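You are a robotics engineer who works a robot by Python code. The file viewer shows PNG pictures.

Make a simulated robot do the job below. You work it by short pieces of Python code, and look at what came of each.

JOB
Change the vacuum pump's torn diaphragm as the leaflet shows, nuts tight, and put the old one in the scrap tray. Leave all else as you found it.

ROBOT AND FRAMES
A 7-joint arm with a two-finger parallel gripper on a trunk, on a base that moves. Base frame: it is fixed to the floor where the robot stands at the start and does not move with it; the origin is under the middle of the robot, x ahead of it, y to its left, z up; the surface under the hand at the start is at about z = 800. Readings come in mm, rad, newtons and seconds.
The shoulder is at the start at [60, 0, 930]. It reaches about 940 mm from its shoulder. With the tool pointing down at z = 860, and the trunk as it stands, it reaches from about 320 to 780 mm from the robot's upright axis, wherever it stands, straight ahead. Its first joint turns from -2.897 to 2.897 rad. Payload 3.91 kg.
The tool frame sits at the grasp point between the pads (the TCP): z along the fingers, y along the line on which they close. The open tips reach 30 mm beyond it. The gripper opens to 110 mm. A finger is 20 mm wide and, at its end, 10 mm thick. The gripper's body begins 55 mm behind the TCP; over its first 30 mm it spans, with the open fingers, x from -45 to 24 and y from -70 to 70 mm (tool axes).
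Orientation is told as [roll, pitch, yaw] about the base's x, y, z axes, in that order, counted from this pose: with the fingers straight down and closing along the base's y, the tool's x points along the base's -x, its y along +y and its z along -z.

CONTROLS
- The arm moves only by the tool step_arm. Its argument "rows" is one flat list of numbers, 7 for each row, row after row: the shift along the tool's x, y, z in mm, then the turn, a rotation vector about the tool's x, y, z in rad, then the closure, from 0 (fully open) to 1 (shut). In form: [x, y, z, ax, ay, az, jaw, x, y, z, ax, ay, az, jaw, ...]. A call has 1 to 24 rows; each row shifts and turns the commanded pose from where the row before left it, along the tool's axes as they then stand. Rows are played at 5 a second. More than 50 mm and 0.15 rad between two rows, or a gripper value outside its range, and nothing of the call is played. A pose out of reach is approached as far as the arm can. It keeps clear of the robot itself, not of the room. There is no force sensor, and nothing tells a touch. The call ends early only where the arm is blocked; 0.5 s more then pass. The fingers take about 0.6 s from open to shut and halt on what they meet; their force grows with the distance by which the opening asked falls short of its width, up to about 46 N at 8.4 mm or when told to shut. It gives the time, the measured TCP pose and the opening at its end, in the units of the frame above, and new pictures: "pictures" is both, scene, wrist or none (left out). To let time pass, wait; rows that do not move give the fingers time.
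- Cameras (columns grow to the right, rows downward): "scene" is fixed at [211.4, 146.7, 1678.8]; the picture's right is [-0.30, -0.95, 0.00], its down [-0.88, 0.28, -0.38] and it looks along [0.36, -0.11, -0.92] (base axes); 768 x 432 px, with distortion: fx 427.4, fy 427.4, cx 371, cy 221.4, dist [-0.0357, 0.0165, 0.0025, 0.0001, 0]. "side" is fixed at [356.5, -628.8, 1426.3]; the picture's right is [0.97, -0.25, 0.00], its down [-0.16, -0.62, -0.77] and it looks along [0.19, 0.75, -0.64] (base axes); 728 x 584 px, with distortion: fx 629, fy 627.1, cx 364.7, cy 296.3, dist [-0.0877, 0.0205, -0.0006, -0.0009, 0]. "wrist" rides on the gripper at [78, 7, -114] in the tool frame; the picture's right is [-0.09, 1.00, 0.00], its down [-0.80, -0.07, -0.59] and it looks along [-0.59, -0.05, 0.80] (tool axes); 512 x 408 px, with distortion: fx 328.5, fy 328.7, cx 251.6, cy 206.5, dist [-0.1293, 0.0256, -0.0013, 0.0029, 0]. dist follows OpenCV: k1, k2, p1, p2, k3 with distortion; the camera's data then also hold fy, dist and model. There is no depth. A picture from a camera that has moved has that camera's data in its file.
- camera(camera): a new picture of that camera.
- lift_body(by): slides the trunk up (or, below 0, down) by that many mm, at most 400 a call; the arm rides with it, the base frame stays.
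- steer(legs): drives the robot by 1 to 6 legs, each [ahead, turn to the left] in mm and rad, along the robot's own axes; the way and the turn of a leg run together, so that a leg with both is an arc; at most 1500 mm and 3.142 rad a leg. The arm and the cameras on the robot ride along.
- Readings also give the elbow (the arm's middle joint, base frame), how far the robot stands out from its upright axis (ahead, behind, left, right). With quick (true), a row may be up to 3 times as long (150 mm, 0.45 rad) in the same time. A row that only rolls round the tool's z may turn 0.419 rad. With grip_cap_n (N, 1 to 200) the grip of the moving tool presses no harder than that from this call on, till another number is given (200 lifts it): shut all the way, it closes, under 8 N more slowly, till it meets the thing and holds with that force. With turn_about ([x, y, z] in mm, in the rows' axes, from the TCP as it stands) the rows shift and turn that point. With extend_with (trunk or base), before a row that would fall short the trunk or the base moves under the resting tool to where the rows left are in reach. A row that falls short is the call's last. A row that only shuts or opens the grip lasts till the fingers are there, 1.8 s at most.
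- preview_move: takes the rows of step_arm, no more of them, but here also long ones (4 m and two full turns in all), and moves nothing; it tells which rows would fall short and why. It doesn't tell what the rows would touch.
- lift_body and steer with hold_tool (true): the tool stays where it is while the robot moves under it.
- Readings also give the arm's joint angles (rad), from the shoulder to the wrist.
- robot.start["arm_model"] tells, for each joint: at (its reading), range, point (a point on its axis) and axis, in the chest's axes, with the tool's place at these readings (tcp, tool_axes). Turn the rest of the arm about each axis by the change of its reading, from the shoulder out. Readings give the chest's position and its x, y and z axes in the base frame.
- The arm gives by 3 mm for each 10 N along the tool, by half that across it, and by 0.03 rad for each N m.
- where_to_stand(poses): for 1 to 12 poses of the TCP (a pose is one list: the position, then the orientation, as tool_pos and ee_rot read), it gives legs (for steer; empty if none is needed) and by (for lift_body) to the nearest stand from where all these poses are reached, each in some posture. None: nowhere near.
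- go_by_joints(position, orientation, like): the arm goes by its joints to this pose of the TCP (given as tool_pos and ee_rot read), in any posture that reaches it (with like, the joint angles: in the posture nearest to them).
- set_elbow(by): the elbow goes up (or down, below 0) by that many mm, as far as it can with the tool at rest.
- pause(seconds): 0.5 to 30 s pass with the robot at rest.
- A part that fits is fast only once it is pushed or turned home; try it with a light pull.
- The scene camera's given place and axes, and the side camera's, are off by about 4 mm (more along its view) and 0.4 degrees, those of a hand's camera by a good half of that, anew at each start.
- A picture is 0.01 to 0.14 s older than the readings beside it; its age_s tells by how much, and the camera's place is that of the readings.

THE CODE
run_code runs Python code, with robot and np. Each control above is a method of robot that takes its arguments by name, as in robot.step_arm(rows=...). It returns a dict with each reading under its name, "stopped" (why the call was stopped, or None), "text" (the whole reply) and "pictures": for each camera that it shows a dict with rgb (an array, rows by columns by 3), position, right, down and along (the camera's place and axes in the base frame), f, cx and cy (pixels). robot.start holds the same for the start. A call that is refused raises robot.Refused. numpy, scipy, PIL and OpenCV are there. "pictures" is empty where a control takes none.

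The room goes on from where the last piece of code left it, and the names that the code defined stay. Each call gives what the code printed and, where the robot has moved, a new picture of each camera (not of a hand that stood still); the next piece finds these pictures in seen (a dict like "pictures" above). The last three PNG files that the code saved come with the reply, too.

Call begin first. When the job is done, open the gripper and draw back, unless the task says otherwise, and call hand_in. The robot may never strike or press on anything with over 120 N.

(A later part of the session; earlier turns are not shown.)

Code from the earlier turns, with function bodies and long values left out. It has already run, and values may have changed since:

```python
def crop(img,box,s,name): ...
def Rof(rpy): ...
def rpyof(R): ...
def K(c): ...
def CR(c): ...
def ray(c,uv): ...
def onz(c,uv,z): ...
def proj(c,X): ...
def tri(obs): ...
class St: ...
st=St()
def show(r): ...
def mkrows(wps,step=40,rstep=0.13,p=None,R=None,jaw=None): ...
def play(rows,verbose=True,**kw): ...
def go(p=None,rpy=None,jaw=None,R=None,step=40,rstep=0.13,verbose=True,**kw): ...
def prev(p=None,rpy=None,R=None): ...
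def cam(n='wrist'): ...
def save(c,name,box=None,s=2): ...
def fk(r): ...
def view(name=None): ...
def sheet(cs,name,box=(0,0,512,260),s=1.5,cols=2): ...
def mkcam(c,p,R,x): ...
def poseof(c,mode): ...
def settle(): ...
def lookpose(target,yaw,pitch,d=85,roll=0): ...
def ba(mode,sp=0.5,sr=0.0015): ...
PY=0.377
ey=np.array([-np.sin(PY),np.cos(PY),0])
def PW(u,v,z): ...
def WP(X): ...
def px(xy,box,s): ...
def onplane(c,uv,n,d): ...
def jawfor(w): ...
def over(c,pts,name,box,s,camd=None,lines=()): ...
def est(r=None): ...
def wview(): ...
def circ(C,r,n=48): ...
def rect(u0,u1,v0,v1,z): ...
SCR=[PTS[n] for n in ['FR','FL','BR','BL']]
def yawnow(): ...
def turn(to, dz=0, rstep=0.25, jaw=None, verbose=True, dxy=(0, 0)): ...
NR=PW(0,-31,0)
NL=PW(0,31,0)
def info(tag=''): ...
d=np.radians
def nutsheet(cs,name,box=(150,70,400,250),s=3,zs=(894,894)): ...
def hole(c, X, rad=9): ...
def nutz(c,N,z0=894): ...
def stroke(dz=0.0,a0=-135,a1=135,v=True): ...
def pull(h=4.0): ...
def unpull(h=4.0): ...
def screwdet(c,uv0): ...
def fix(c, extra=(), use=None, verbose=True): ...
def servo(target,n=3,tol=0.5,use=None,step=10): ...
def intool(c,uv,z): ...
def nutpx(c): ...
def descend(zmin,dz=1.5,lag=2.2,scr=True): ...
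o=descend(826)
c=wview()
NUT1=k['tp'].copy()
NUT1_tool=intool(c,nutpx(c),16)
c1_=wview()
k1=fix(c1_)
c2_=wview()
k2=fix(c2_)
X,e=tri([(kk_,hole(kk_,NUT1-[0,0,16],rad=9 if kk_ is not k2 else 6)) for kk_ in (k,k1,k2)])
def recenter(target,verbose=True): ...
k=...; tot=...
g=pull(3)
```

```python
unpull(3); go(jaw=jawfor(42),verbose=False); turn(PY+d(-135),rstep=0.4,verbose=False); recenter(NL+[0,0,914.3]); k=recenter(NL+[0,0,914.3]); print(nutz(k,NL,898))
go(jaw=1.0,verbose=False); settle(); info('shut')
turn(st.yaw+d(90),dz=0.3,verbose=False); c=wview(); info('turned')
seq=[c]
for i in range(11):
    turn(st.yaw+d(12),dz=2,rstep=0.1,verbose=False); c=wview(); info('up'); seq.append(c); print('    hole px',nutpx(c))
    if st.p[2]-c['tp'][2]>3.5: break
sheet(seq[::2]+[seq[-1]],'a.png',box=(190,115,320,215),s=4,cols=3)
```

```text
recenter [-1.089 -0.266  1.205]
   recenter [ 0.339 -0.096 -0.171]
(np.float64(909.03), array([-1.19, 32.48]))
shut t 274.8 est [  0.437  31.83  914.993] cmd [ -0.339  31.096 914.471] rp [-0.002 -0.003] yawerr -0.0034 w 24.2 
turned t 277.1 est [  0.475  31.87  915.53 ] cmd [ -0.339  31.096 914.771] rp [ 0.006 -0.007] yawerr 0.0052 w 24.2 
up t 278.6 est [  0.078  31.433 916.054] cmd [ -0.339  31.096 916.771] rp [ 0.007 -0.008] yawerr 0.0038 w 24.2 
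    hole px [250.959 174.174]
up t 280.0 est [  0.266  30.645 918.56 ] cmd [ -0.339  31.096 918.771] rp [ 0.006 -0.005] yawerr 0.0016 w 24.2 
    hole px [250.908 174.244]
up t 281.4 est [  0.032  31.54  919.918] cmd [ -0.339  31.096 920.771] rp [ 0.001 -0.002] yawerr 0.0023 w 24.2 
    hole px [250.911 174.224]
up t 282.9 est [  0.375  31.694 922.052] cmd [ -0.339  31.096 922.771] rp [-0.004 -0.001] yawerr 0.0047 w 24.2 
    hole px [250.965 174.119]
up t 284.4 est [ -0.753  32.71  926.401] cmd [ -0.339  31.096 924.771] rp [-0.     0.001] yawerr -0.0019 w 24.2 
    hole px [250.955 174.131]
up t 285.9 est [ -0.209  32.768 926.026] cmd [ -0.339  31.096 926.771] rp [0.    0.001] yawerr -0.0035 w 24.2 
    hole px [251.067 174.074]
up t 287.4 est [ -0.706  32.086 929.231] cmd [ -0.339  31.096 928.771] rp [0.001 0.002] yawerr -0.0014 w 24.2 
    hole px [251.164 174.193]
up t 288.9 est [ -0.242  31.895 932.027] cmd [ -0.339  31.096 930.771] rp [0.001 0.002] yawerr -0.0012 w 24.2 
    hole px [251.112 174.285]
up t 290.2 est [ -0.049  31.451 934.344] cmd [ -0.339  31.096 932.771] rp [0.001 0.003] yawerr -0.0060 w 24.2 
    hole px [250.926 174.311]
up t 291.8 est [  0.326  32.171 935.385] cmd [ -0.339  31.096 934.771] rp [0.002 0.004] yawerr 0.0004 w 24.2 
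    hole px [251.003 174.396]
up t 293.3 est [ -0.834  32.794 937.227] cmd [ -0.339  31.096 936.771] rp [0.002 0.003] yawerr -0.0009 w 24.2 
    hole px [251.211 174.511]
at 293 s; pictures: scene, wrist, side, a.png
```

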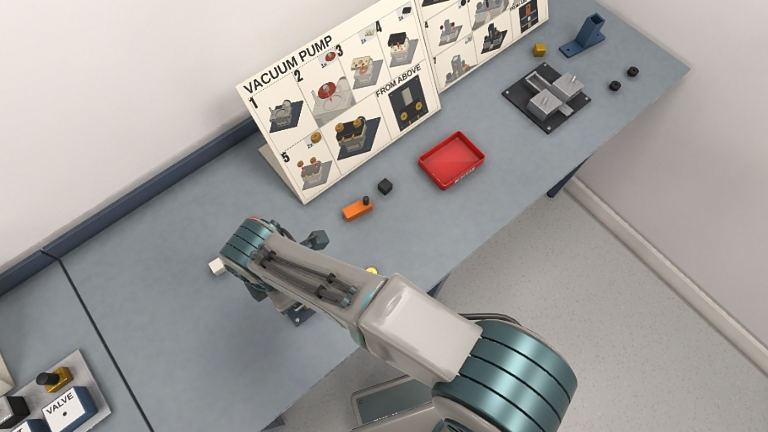

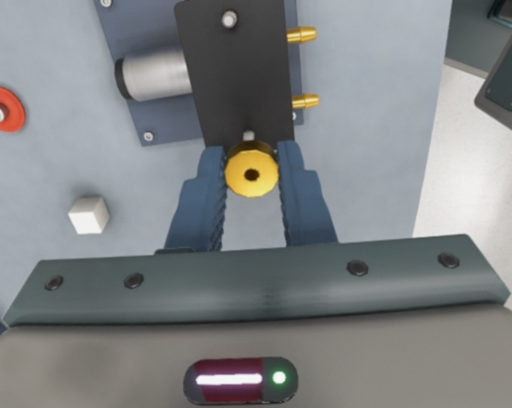

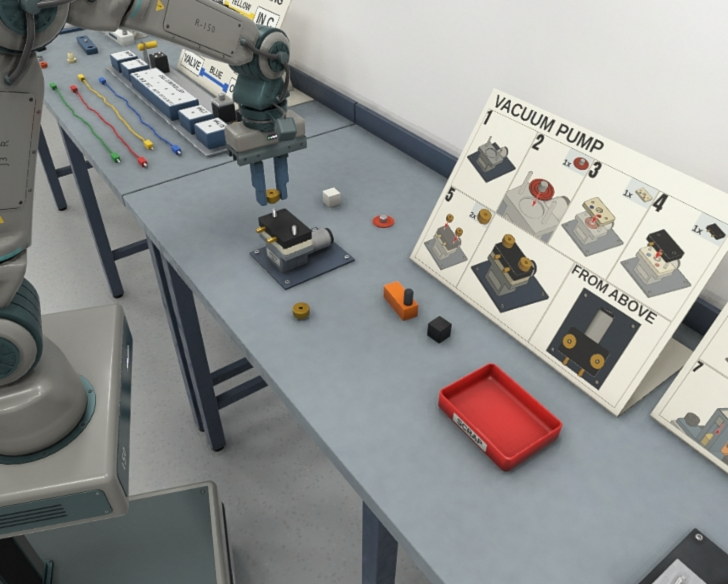

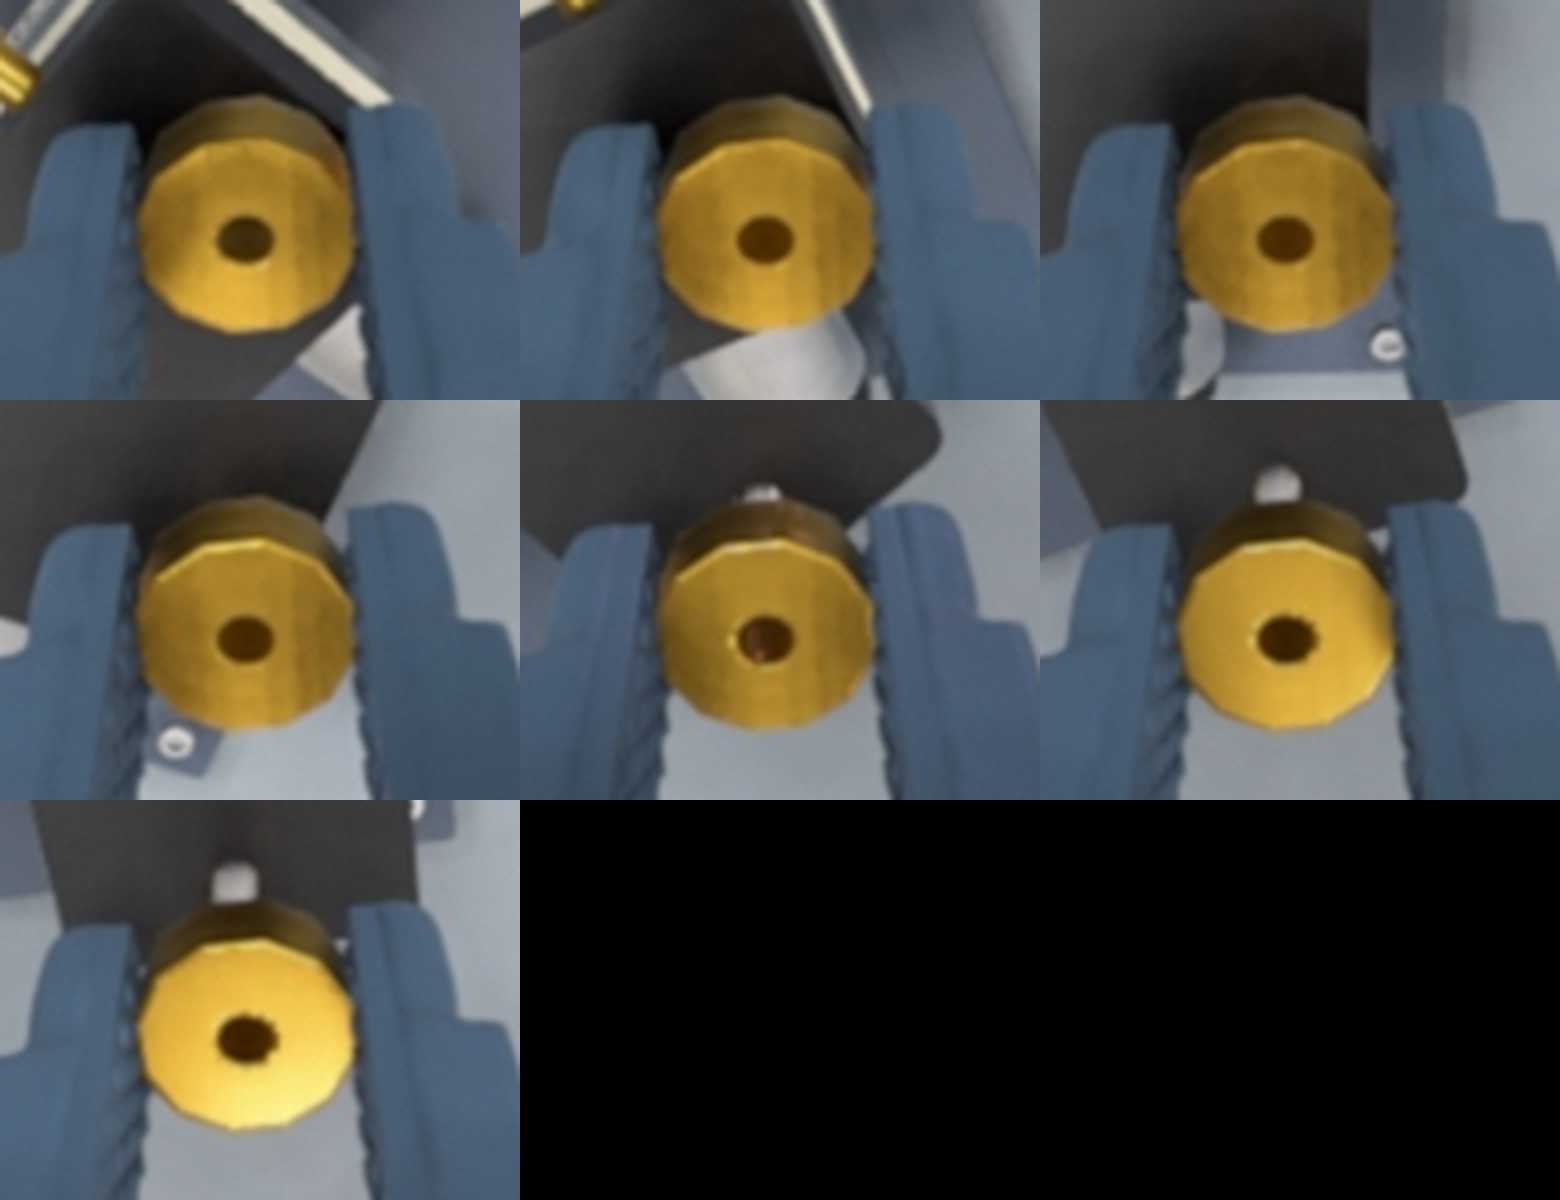

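```python
go(st.p+[0,0,8],step=4,verbose=False); go(st.p+ey*6,step=4,verbose=False); go(st.p+[0,0,15],step=10,verbose=False)
turn(PY,verbose=False); c=wview(); info('turned'); print(nutpx(c))
go(PW(-50,-185,960),step=25,verbose=False); go(PW(-50,-185,845),step=20,verbose=False); c=wview(); st.p=c['tp'].copy(); info('low'); print(nutpx(c))
go(st.p*[1,1,0]+[0,0,838],step=4,verbose=False)
o=descend(826,lag=1.5,scr=False)
```

```text
turned t 297.8 est [ -0.114  38.125 960.213] cmd [ -0.339  37.096 959.771] rp [0.001 0.004] yawerr 0.0009 w 24.2 
[250.853 174.157]
low t 302.3 est [ -49.363 -185.277  845.643] cmd [ -49.363 -185.277  845.643] rp [0.001 0.002] yawerr 0.0023 w 24.2 
[250.904 174.194]
cmd 836.5 est 836.8 fix [ -49.024 -184.002  836.811] rp [0.001 0.004] w 24.2
cmd 835.0 est 835.8 fix [ -48.997 -184.13   835.753] rp [0.    0.003] w 24.2
cmd 833.5 est 833.2 fix [ -50.9   -184.578  833.2  ] rp [0.    0.004] w 24.2
cmd 832.0 est 832.2 fix [ -52.174 -184.668  832.213] rp [0.    0.002] w 24.2
cmd 830.5 est 832.5 fix [ -51.785 -184.499  832.539] rp [-0.002  0.003] w 24.2
at 308 s; pictures: scene, wrist, side
```

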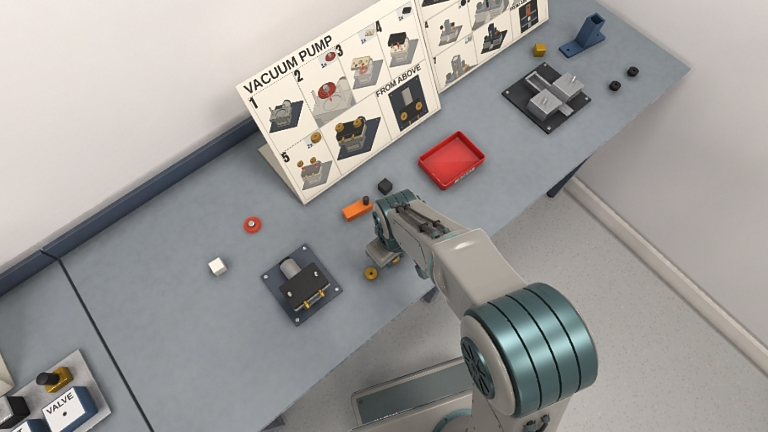

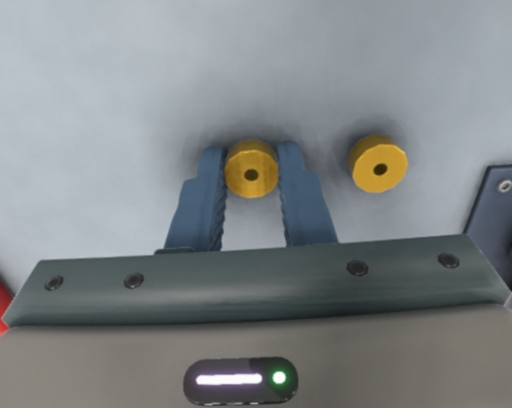

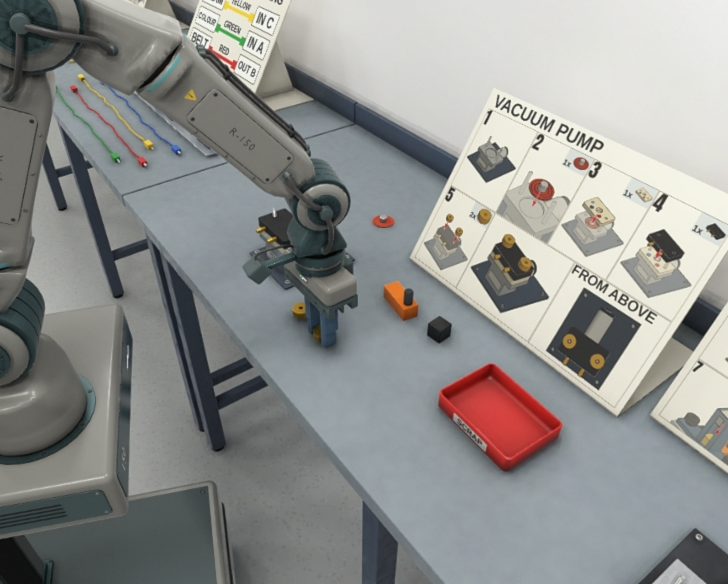

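```python
go(st.p+[0,0,2.5],step=3,verbose=False); settle()
go(jaw=jawfor(42),verbose=False); c=wview(); info('open')
go(st.p+[0,0,30],step=10,verbose=False); c1_=wview()
go(st.p*[1,1,0]+[0,0,965],verbose=False)
NUT2=onz(c,nutpx(c),817); print('nut2',WP(NUT2)); NUT1=PW(-50.5,-125.1,817)
go(PW(0,0,965),[0,0,PY],jaw=0.0,verbose=False); st.yaw=PY
go(PW(0,0,935),step=15,verbose=False); k=servo(PW(0,0,932),n=2)
def studlines(z0=878,z1=892): return [circ(N+[0,0,z],2.5,16) for N in (NR,NL) for z in (z0,z1)]
over(k,SCR,'a.png',(150,40,370,220),6,lines=[rect(-26,26,-42,42,878)]+studlines());
save(k,'b.png',(150,40,370,220),6); print(rpyof(k['tR']))
HEAD0=k
```

```text
open t 309.9 est [ -50.102 -185.027  832.745] cmd [ -49.363 -185.277  833.   ] rp [0.    0.005] yawerr 0.0029 w 42.1 
nut2 [ -51.271 -185.074  817.   ]
  servo err [ 1.38  -0.722 -0.897]
  servo err [ 0.31  -0.167 -0.805]
[-0.     0.004  0.38 ]
at 316 s; pictures: scene, wrist, side, a.png, b.png
```

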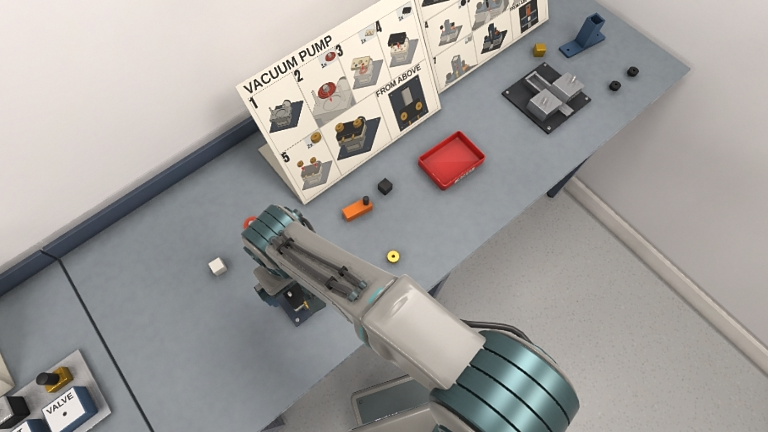

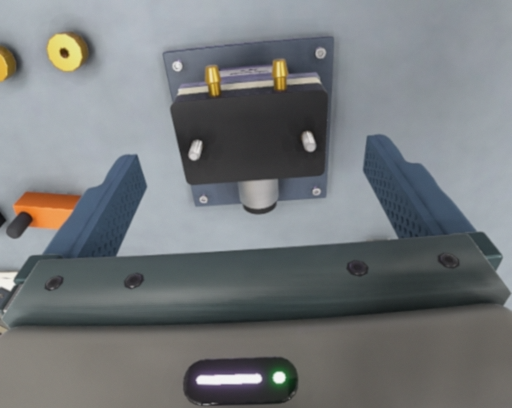

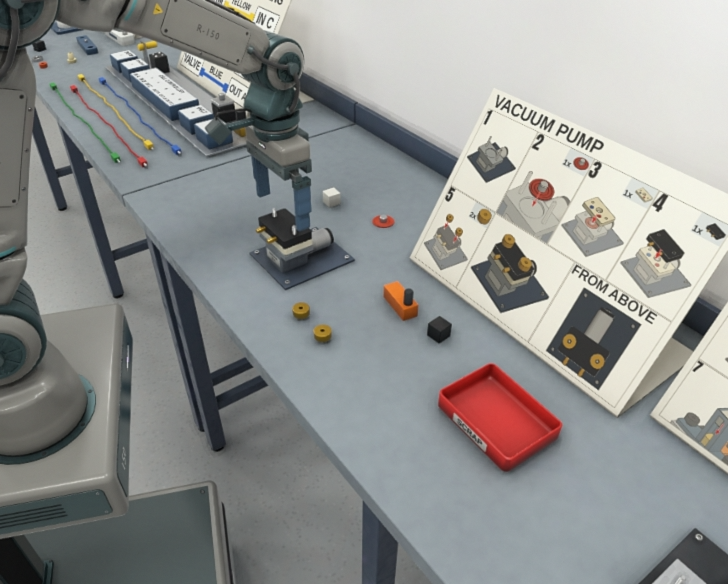

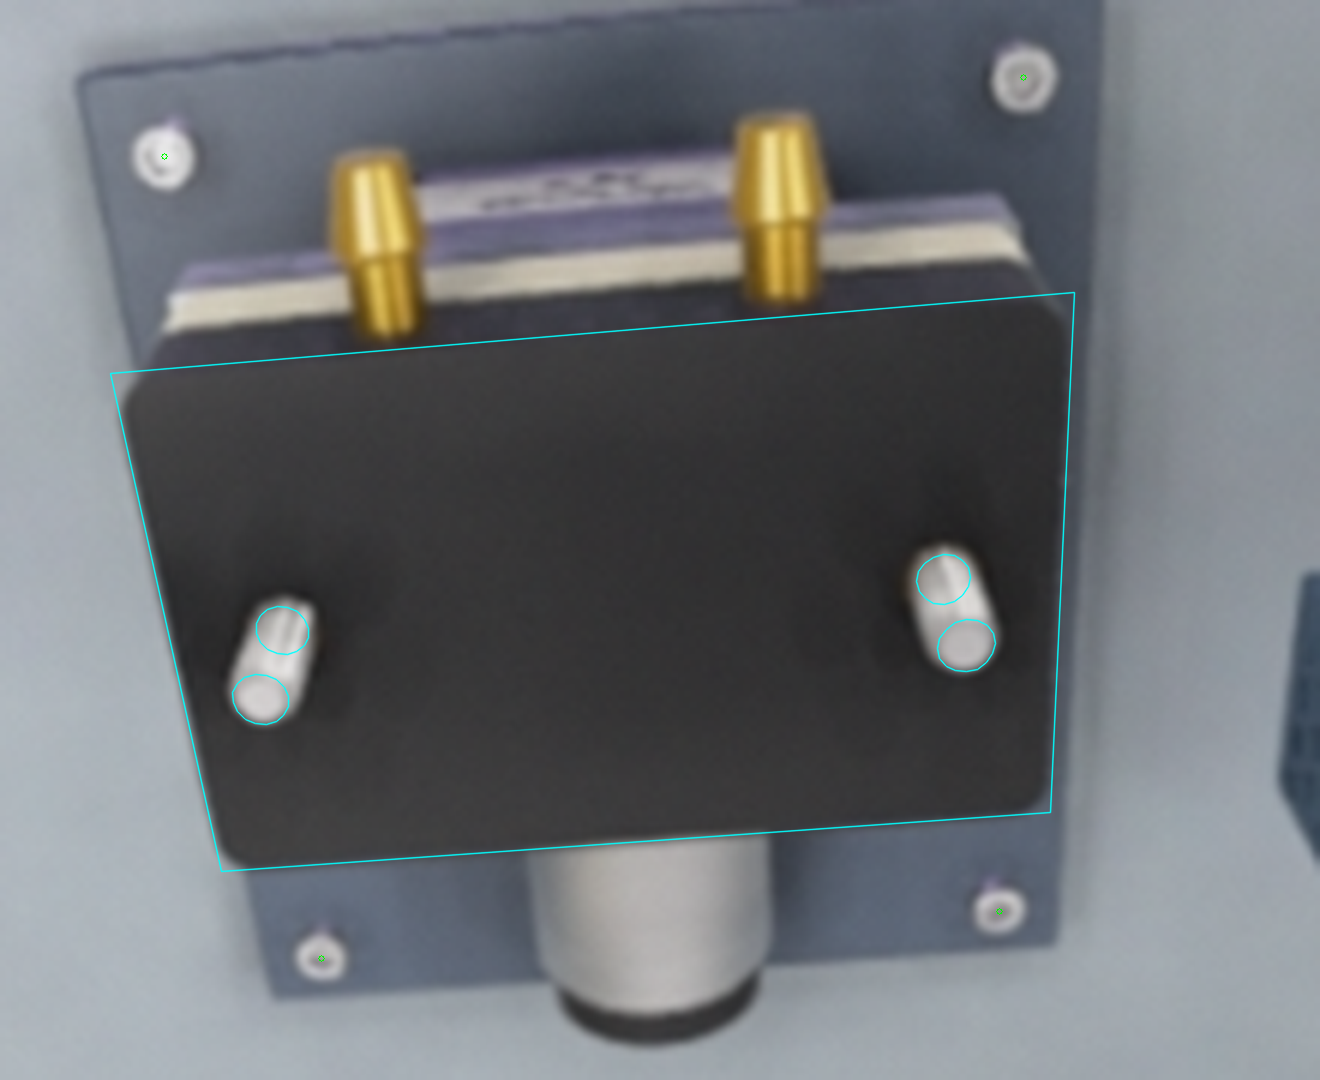

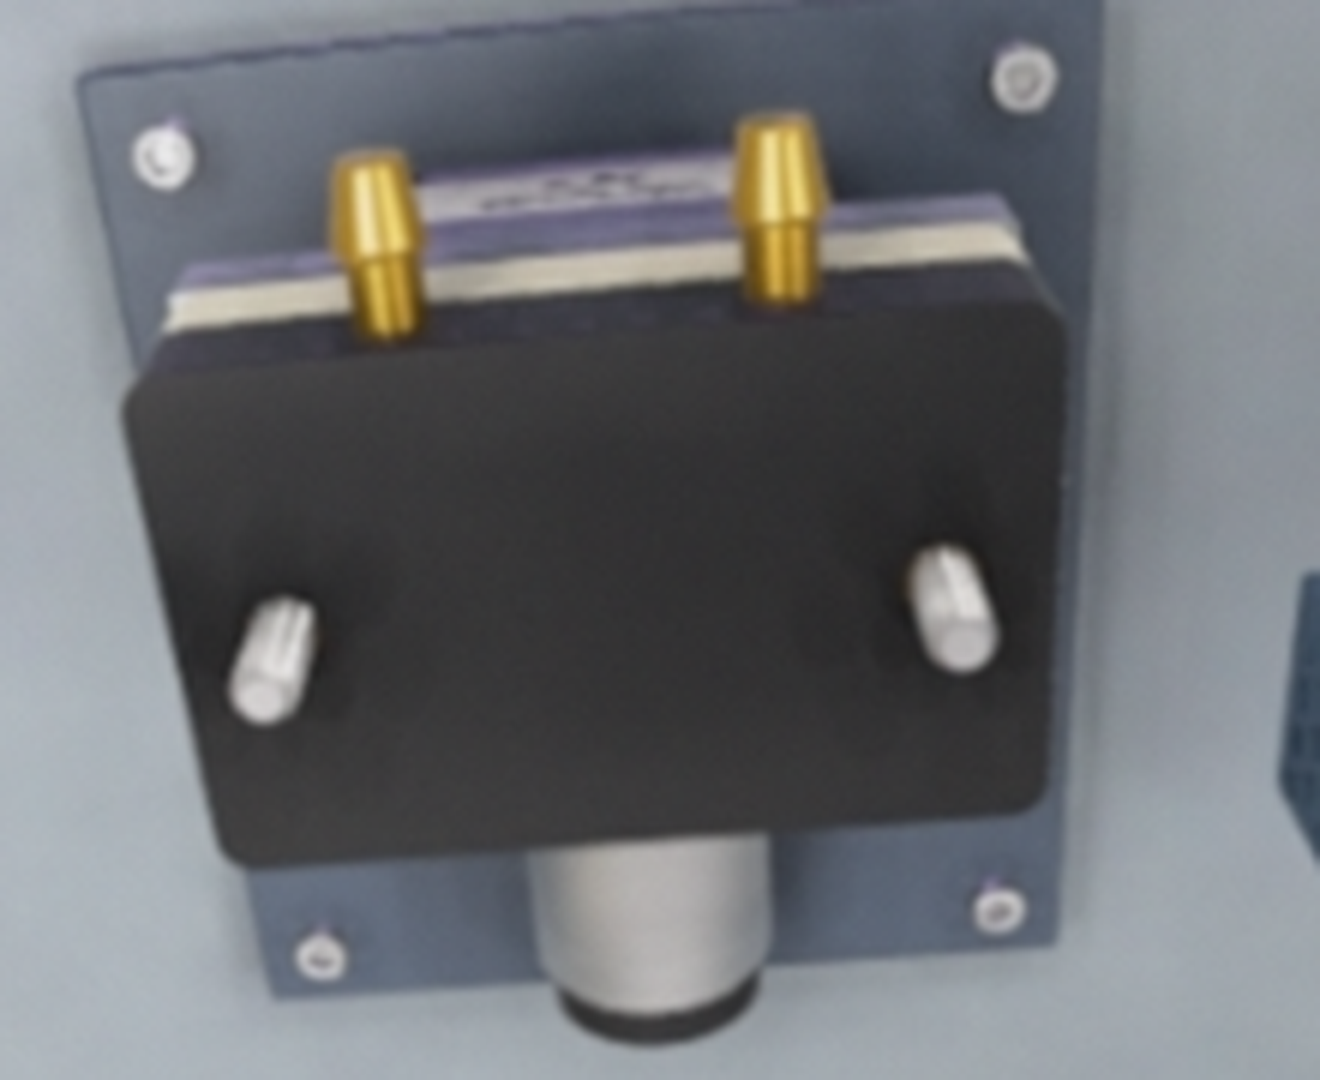

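```python
go(PW(0,0,898),[0,-0.003,PY-0.002],jaw=jawfor(102),step=10,verbose=False); k=servo(PW(0,0,896.5),n=3,tol=0.6); print(rpyof(k['tR']))
go(jaw=1.0,verbose=False); c=wview(); kH=fix(c); info('shut')
def lift(h,dz=3,lag=3.0):
    z1=st.p[2]+h; out=[]
    while st.p[2]<z1-0.01:
        go(st.p+[0,0,min(dz,z1-st.p[2])],step=2,verbose=False); c=wview(); k=fix(c,verbose=False); out.append(k)
        print('cmd %.1f est %.1f fix'%(st.p[2],c['tp'][2]),WP(k['tp']),'rpy',rpyof(c['tR']),'w',c['r']['width'])
        if st.p[2]-k['tp'][2]>lag: print('LAG'); break
    return out
o=lift(36)
sheet([kH,o[1],o[len(o)//2],o[-1]],'a.png',box=(110,50,400,240),s=2.6)
```

```text
servo err [ 0.598 -0.405 -2.713]
  servo err [-0.315  0.106  0.325]
[ 0.    -0.002  0.374]
fix n 4 shift [-0.478 -0.452 -0.501] rot [ 0.128 -0.687  0.85 ] res 0.27767956598628984 tool [  0.403   0.089 896.164]
shut t 320.5 est [  1.013   0.334 896.665] cmd [  0.315  -0.106 896.175] rp [ 0.    -0.001] yawerr -0.0035 w 82.7 
cmd 899.2 est 899.2 fix [  0.7     0.416 898.056] rpy [ 0.001 -0.001  0.373] w 82.7
cmd 902.2 est 901.8 fix [  1.25   -0.083 901.216] rpy [ 0.    -0.     0.373] w 82.7
cmd 905.2 est 904.5 fix [  1.     -0.532 904.168] rpy [ 0.001 -0.001  0.373] w 82.7
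cmd 908.2 est 908.9 fix [  0.507  -0.783 908.462] rpy [ 0.002 -0.001  0.373] w 82.7
cmd 911.2 est 910.1 fix [  0.712  -0.572 910.016] rpy [ 0.    -0.001  0.373] w 82.7
cmd 914.2 est 914.9 fix [  0.955  -0.683 914.07 ] rpy [ 0.002 -0.001  0.375] w 82.7
cmd 917.2 est 917.4 fix [  0.933  -0.581 916.82 ] rpy [ 0.001 -0.001  0.374] w 82.7
cmd 920.2 est 919.5 fix [  0.942  -0.655 919.06 ] rpy [ 0.001 -0.001  0.374] w 82.7
cmd 923.2 est 922.9 fix [  1.12   -0.222 922.205] rpy [-0.    -0.002  0.374] w 82.7
cmd 926.2 est 925.5 fix [  0.483   0.611 925.264] rpy [-0.    -0.002  0.373] w 82.7
cmd 929.2 est 928.6 fix [  1.273   0.567 928.185] rpy [ 0.    -0.001  0.373] w 82.7
cmd 932.2 est 931.4 fix [  0.929   0.114 931.247] rpy [-0.    -0.001  0.373] w 82.7
at 335 s; pictures: scene, wrist, side, a.png
```

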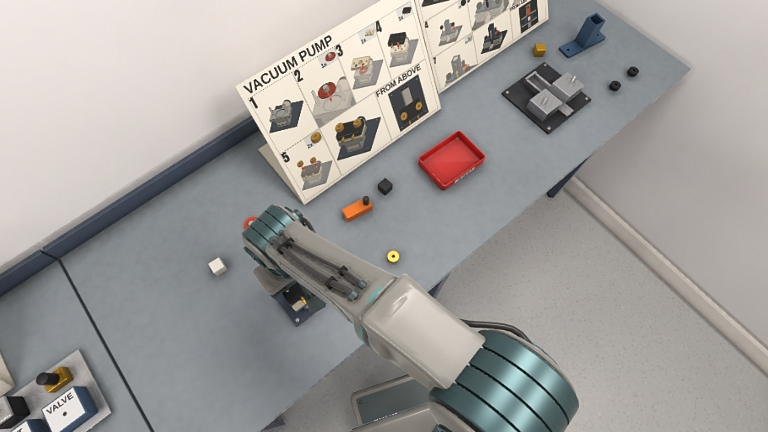

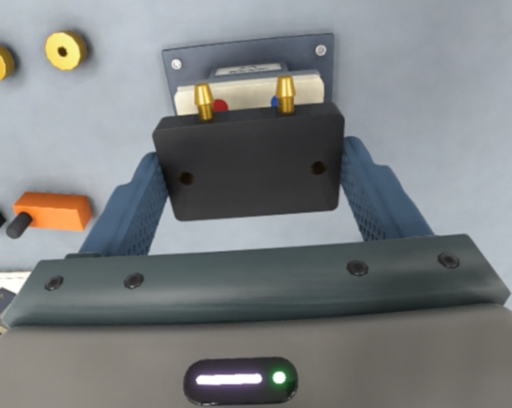

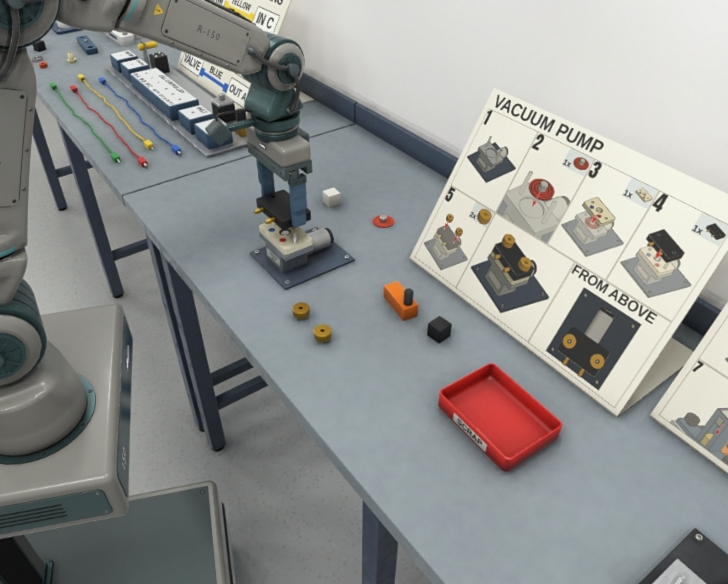

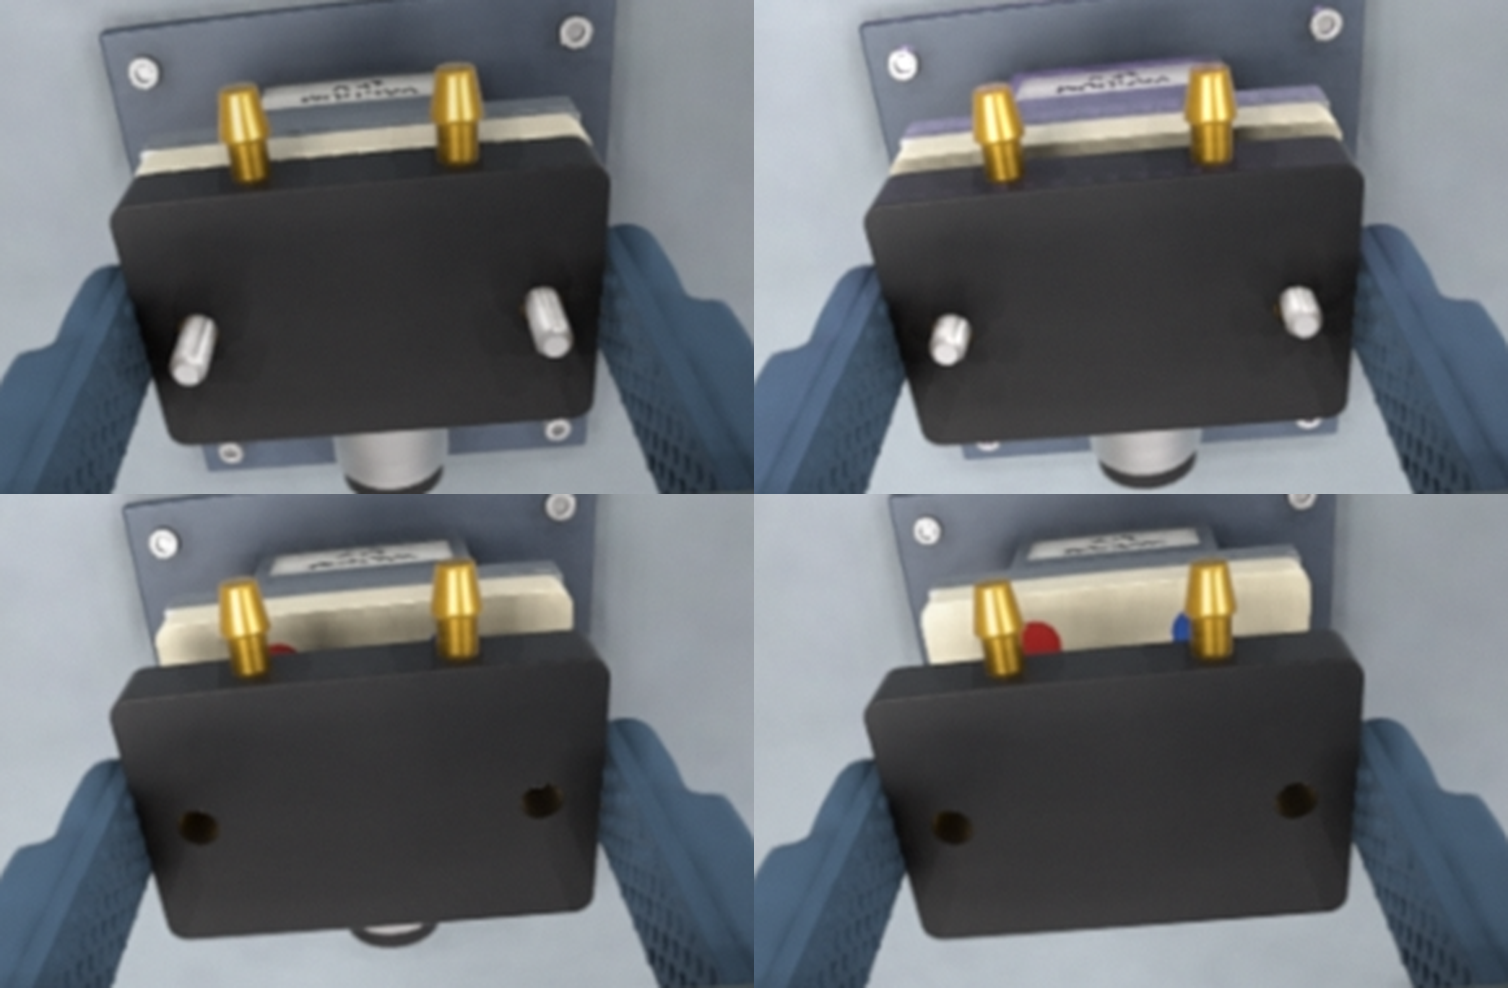

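```python
HEADREF=[kH]+o
go(st.p+[0,0,18],step=10,verbose=False)
go(PW(45,170,950),step=25,verbose=False); go(PW(45,170,845),step=20,verbose=False); c=wview(); st.p=c['tp'].copy(); info('low')
go(st.p*[1,1,0]+[0,0,838],step=4,verbose=False)
o=descend(827,lag=1.5,scr=False)
```

```text
low t 340.1 est [ 45.946 169.211 844.792] cmd [ 45.946 169.211 844.792] rp [-0.    -0.002] yawerr -0.0037 w 82.7 
cmd 836.5 est 836.6 fix [ 45.81  169.224 836.644] rp [-0.001 -0.001] w 82.7
cmd 835.0 est 835.4 fix [ 45.085 170.452 835.435] rp [-0.    -0.001] w 82.7
cmd 833.5 est 834.3 fix [ 44.4   170.058 834.297] rp [-0.    -0.002] w 82.7
cmd 832.0 est 833.8 fix [ 43.513 170.286 833.796] rp [ 0.001 -0.001] w 82.7
at 345 s; pictures: scene, wrist, side
```

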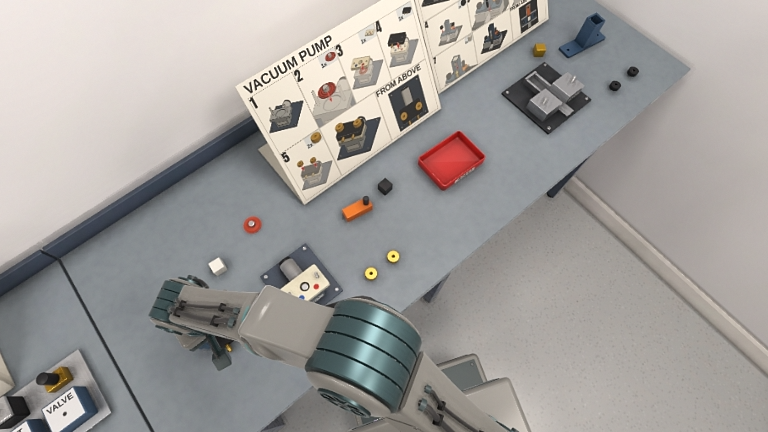

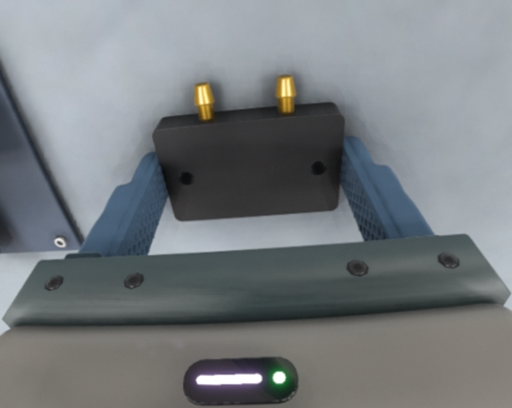

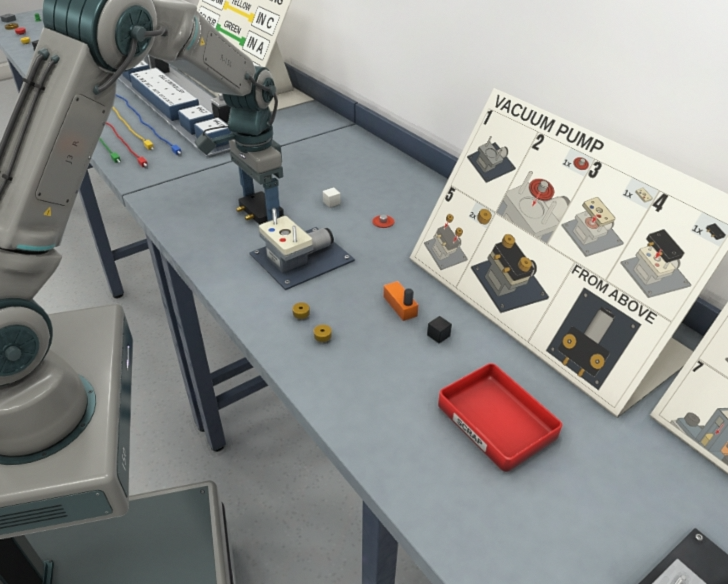

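```python
go(st.p+[0,0,2.3],step=3,verbose=False); settle()
go(jaw=jawfor(102),verbose=False); c=wview(); info('open'); HEADP=c['tp'].copy(); HEADV=c
go(st.p+[0,0,30],step=10,verbose=False); go(st.p*[1,1,0]+[0,0,955],verbose=False)
go(PW(0,0,955),verbose=False); go(PW(0,0,930),step=15,verbose=False); k=servo(PW(0,0,930),n=2)
over(k,SCR,'a.png',(150,40,370,220),6,lines=[rect(-26,26,-42,42,864),rect(-26,26,-42,42,852)]+studlines(864));
save(k,'b.png',(150,40,370,220),6); PLATE0=k
```

```text
open t 347.0 est [ 44.621 168.828 835.751] cmd [ 45.946 169.211 834.3  ] rp [ 0.    -0.003] yawerr -0.0039 w 101.8 
  servo err [ 0.499 -2.72  -0.151]
  servo err [ 0.146  0.076 -0.116]
at 353 s; pictures: scene, wrist, side, a.png, b.png
```

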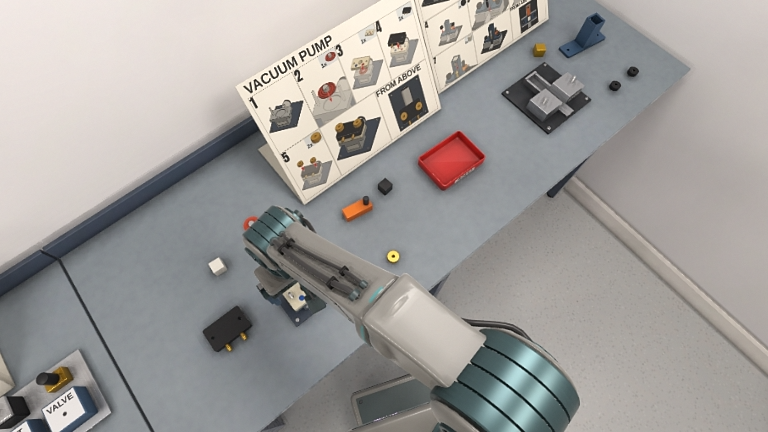

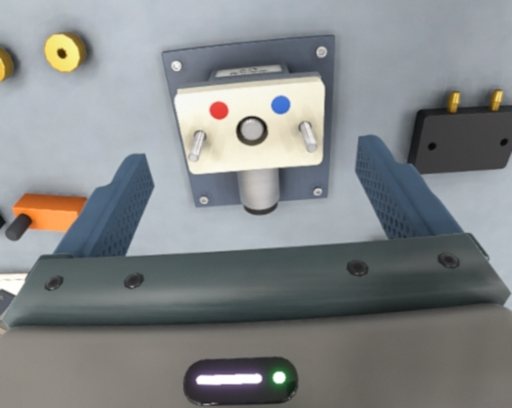

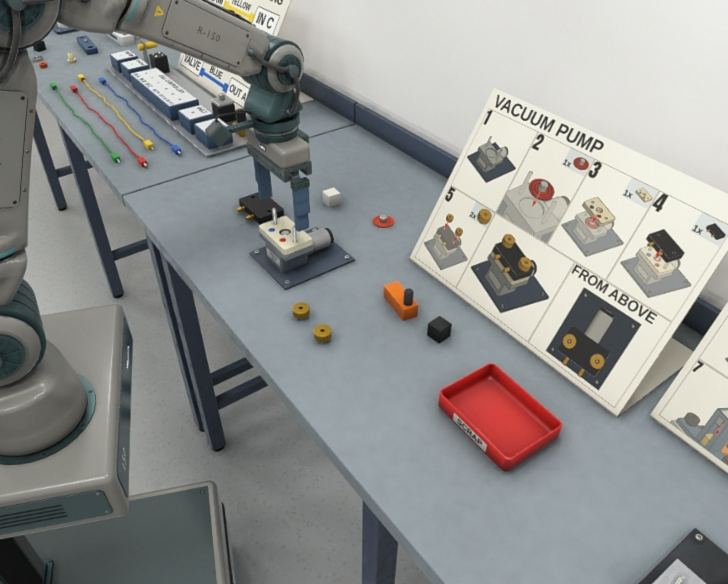

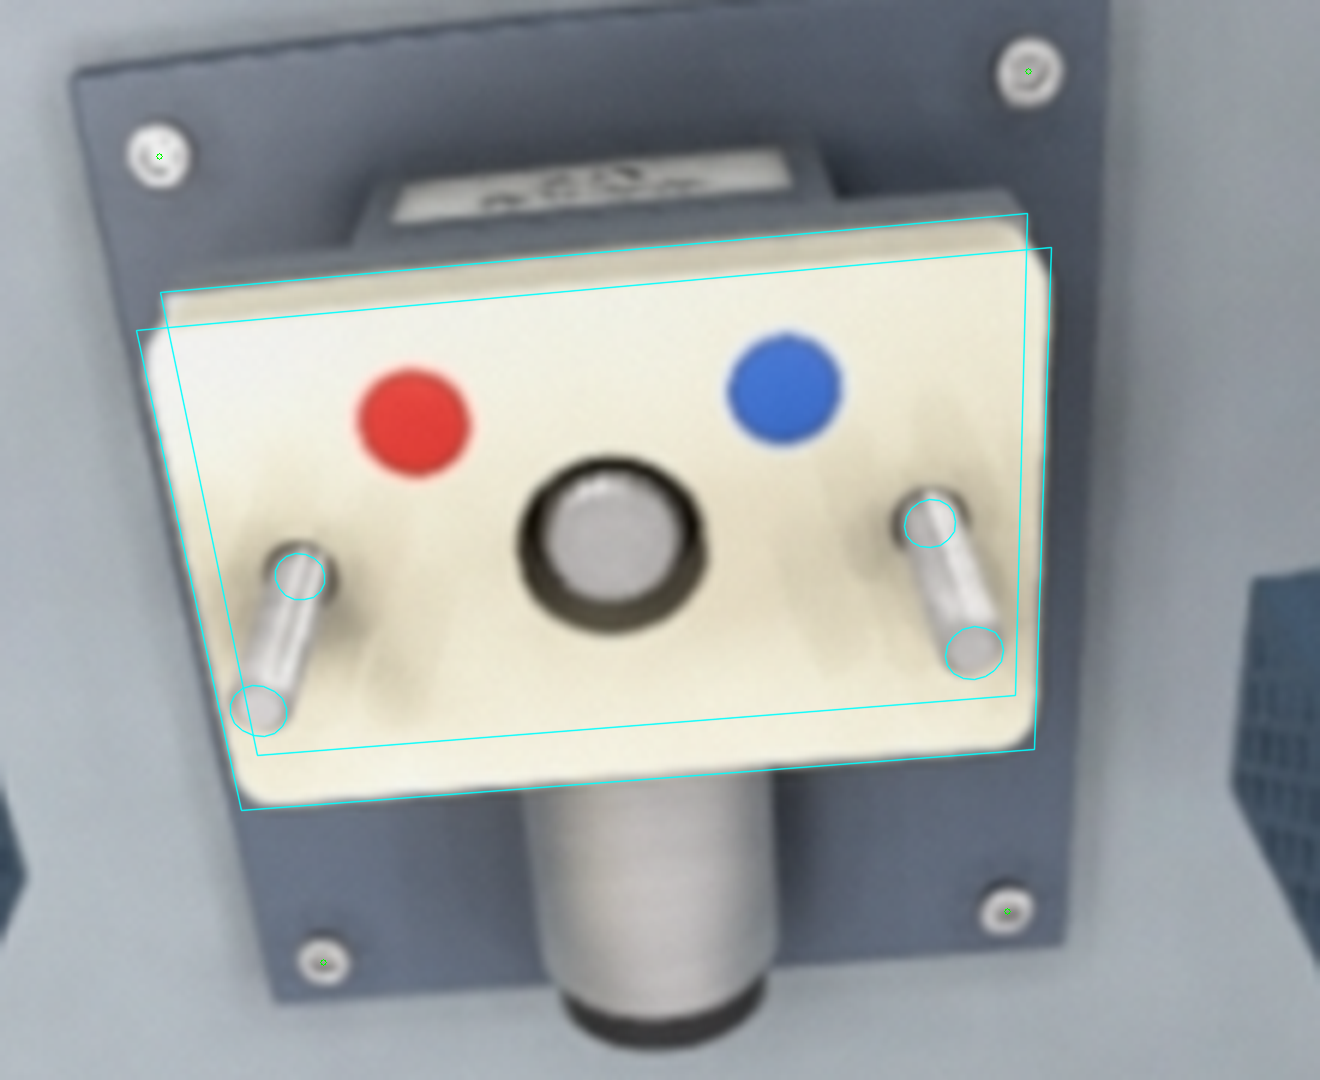

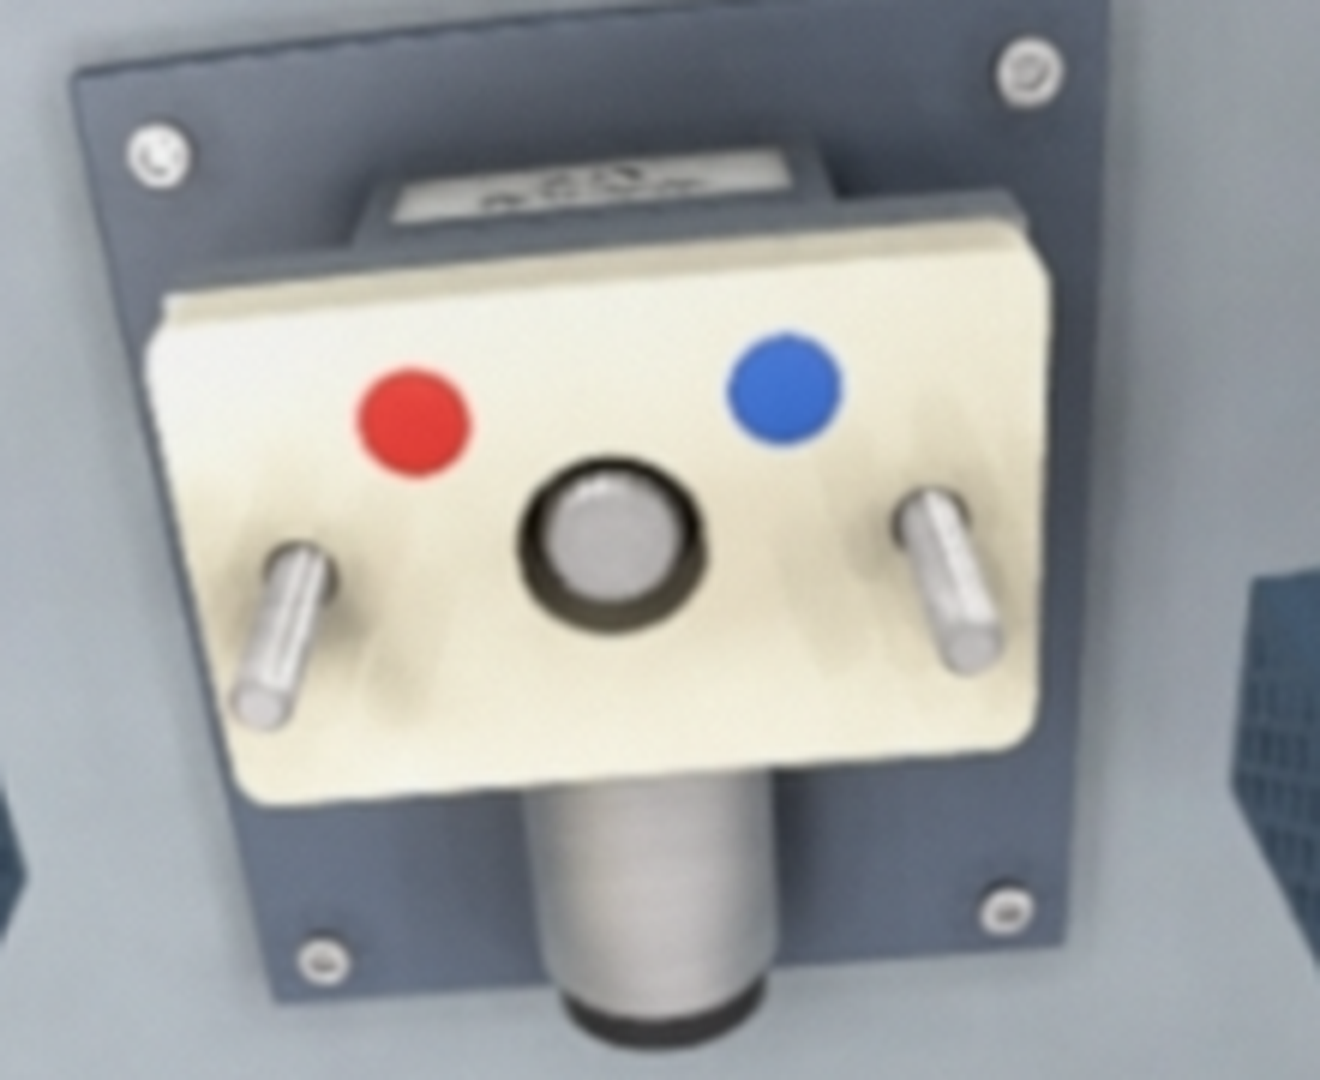

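```python
go(PW(0,0,888),step=10,verbose=False); k=servo(PW(0,0,885.5),n=3,tol=0.6); print(rpyof(k['tR']))
go(jaw=1.0,verbose=False); c=wview(); kP=fix(c); info('shut')
o=lift(48)
PLATEREF=[kP]+o
sheet([kP,o[min(2,len(o)-1)],o[len(o)//2],o[-1]],'a.png',box=(110,50,400,240),s=2.6)
```

```text
servo err [ 1.424  2.016 -2.127]
  servo err [-0.039  0.322  0.074]
[-0.    -0.002  0.374]
fix n 4 shift [-0.023  0.3   -1.016] rot [ 0.119 -0.508  1.041] res 0.27086539450544933 tool [  0.166  -0.233 885.313]
shut t 357.3 est [  0.077  -0.52  886.328] cmd [  0.039  -0.322 885.426] rp [-0.    -0.001] yawerr -0.0041 w 82.7 
cmd 888.4 est 888.5 fix [  0.087  -0.139 887.275] rpy [-0.    -0.003  0.374] w 82.7
cmd 891.4 est 892.5 fix [  0.541   0.172 891.61 ] rpy [-0.    -0.002  0.373] w 82.7
cmd 894.4 est 895.4 fix [  0.132  -0.451 894.588] rpy [-0.    -0.002  0.373] w 82.7
cmd 897.4 est 897.8 fix [  0.033   0.118 896.876] rpy [ 0.    -0.002  0.374] w 82.7
cmd 900.4 est 901.1 fix [  0.404   0.262 900.741] rpy [-0.    -0.001  0.374] w 82.7
cmd 903.4 est 904.3 fix [  0.47   -0.604 903.642] rpy [ 0.001 -0.003  0.374] w 82.7
cmd 906.4 est 907.4 fix [ -0.053  -0.203 906.634] rpy [-0.    -0.002  0.375] w 82.7
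cmd 909.4 est 911.2 fix [ -0.752   0.684 910.42 ] rpy [-0.    -0.002  0.374] w 82.7
cmd 912.4 est 913.4 fix [  0.615   0.023 912.691] rpy [-0.    -0.002  0.374] w 82.7
cmd 915.4 est 917.0 fix [  0.603  -0.184 916.237] rpy [-0.    -0.002  0.374] w 82.7
cmd 918.4 est 920.2 fix [ -0.005  -0.567 919.166] rpy [ 0.    -0.002  0.374] w 82.7
cmd 921.4 est 922.3 fix [  0.597  -0.378 922.091] rpy [-0.001 -0.001  0.373] w 82.7
cmd 924.4 est 925.6 fix [  0.734  -0.146 925.   ] rpy [-0.    -0.001  0.374] w 82.7
cmd 927.4 est 928.3 fix [  0.865  -0.001 927.484] rpy [ 0.    -0.002  0.373] w 82.7
cmd 930.4 est 931.4 fix [  0.252   0.804 930.495] rpy [-0.001 -0.001  0.373] w 82.7
cmd 933.4 est 933.4 fix [  0.456   0.931 933.155] rpy [-0.001 -0.001  0.374] w 82.7
at 376 s; pictures: scene, wrist, side, a.png
```

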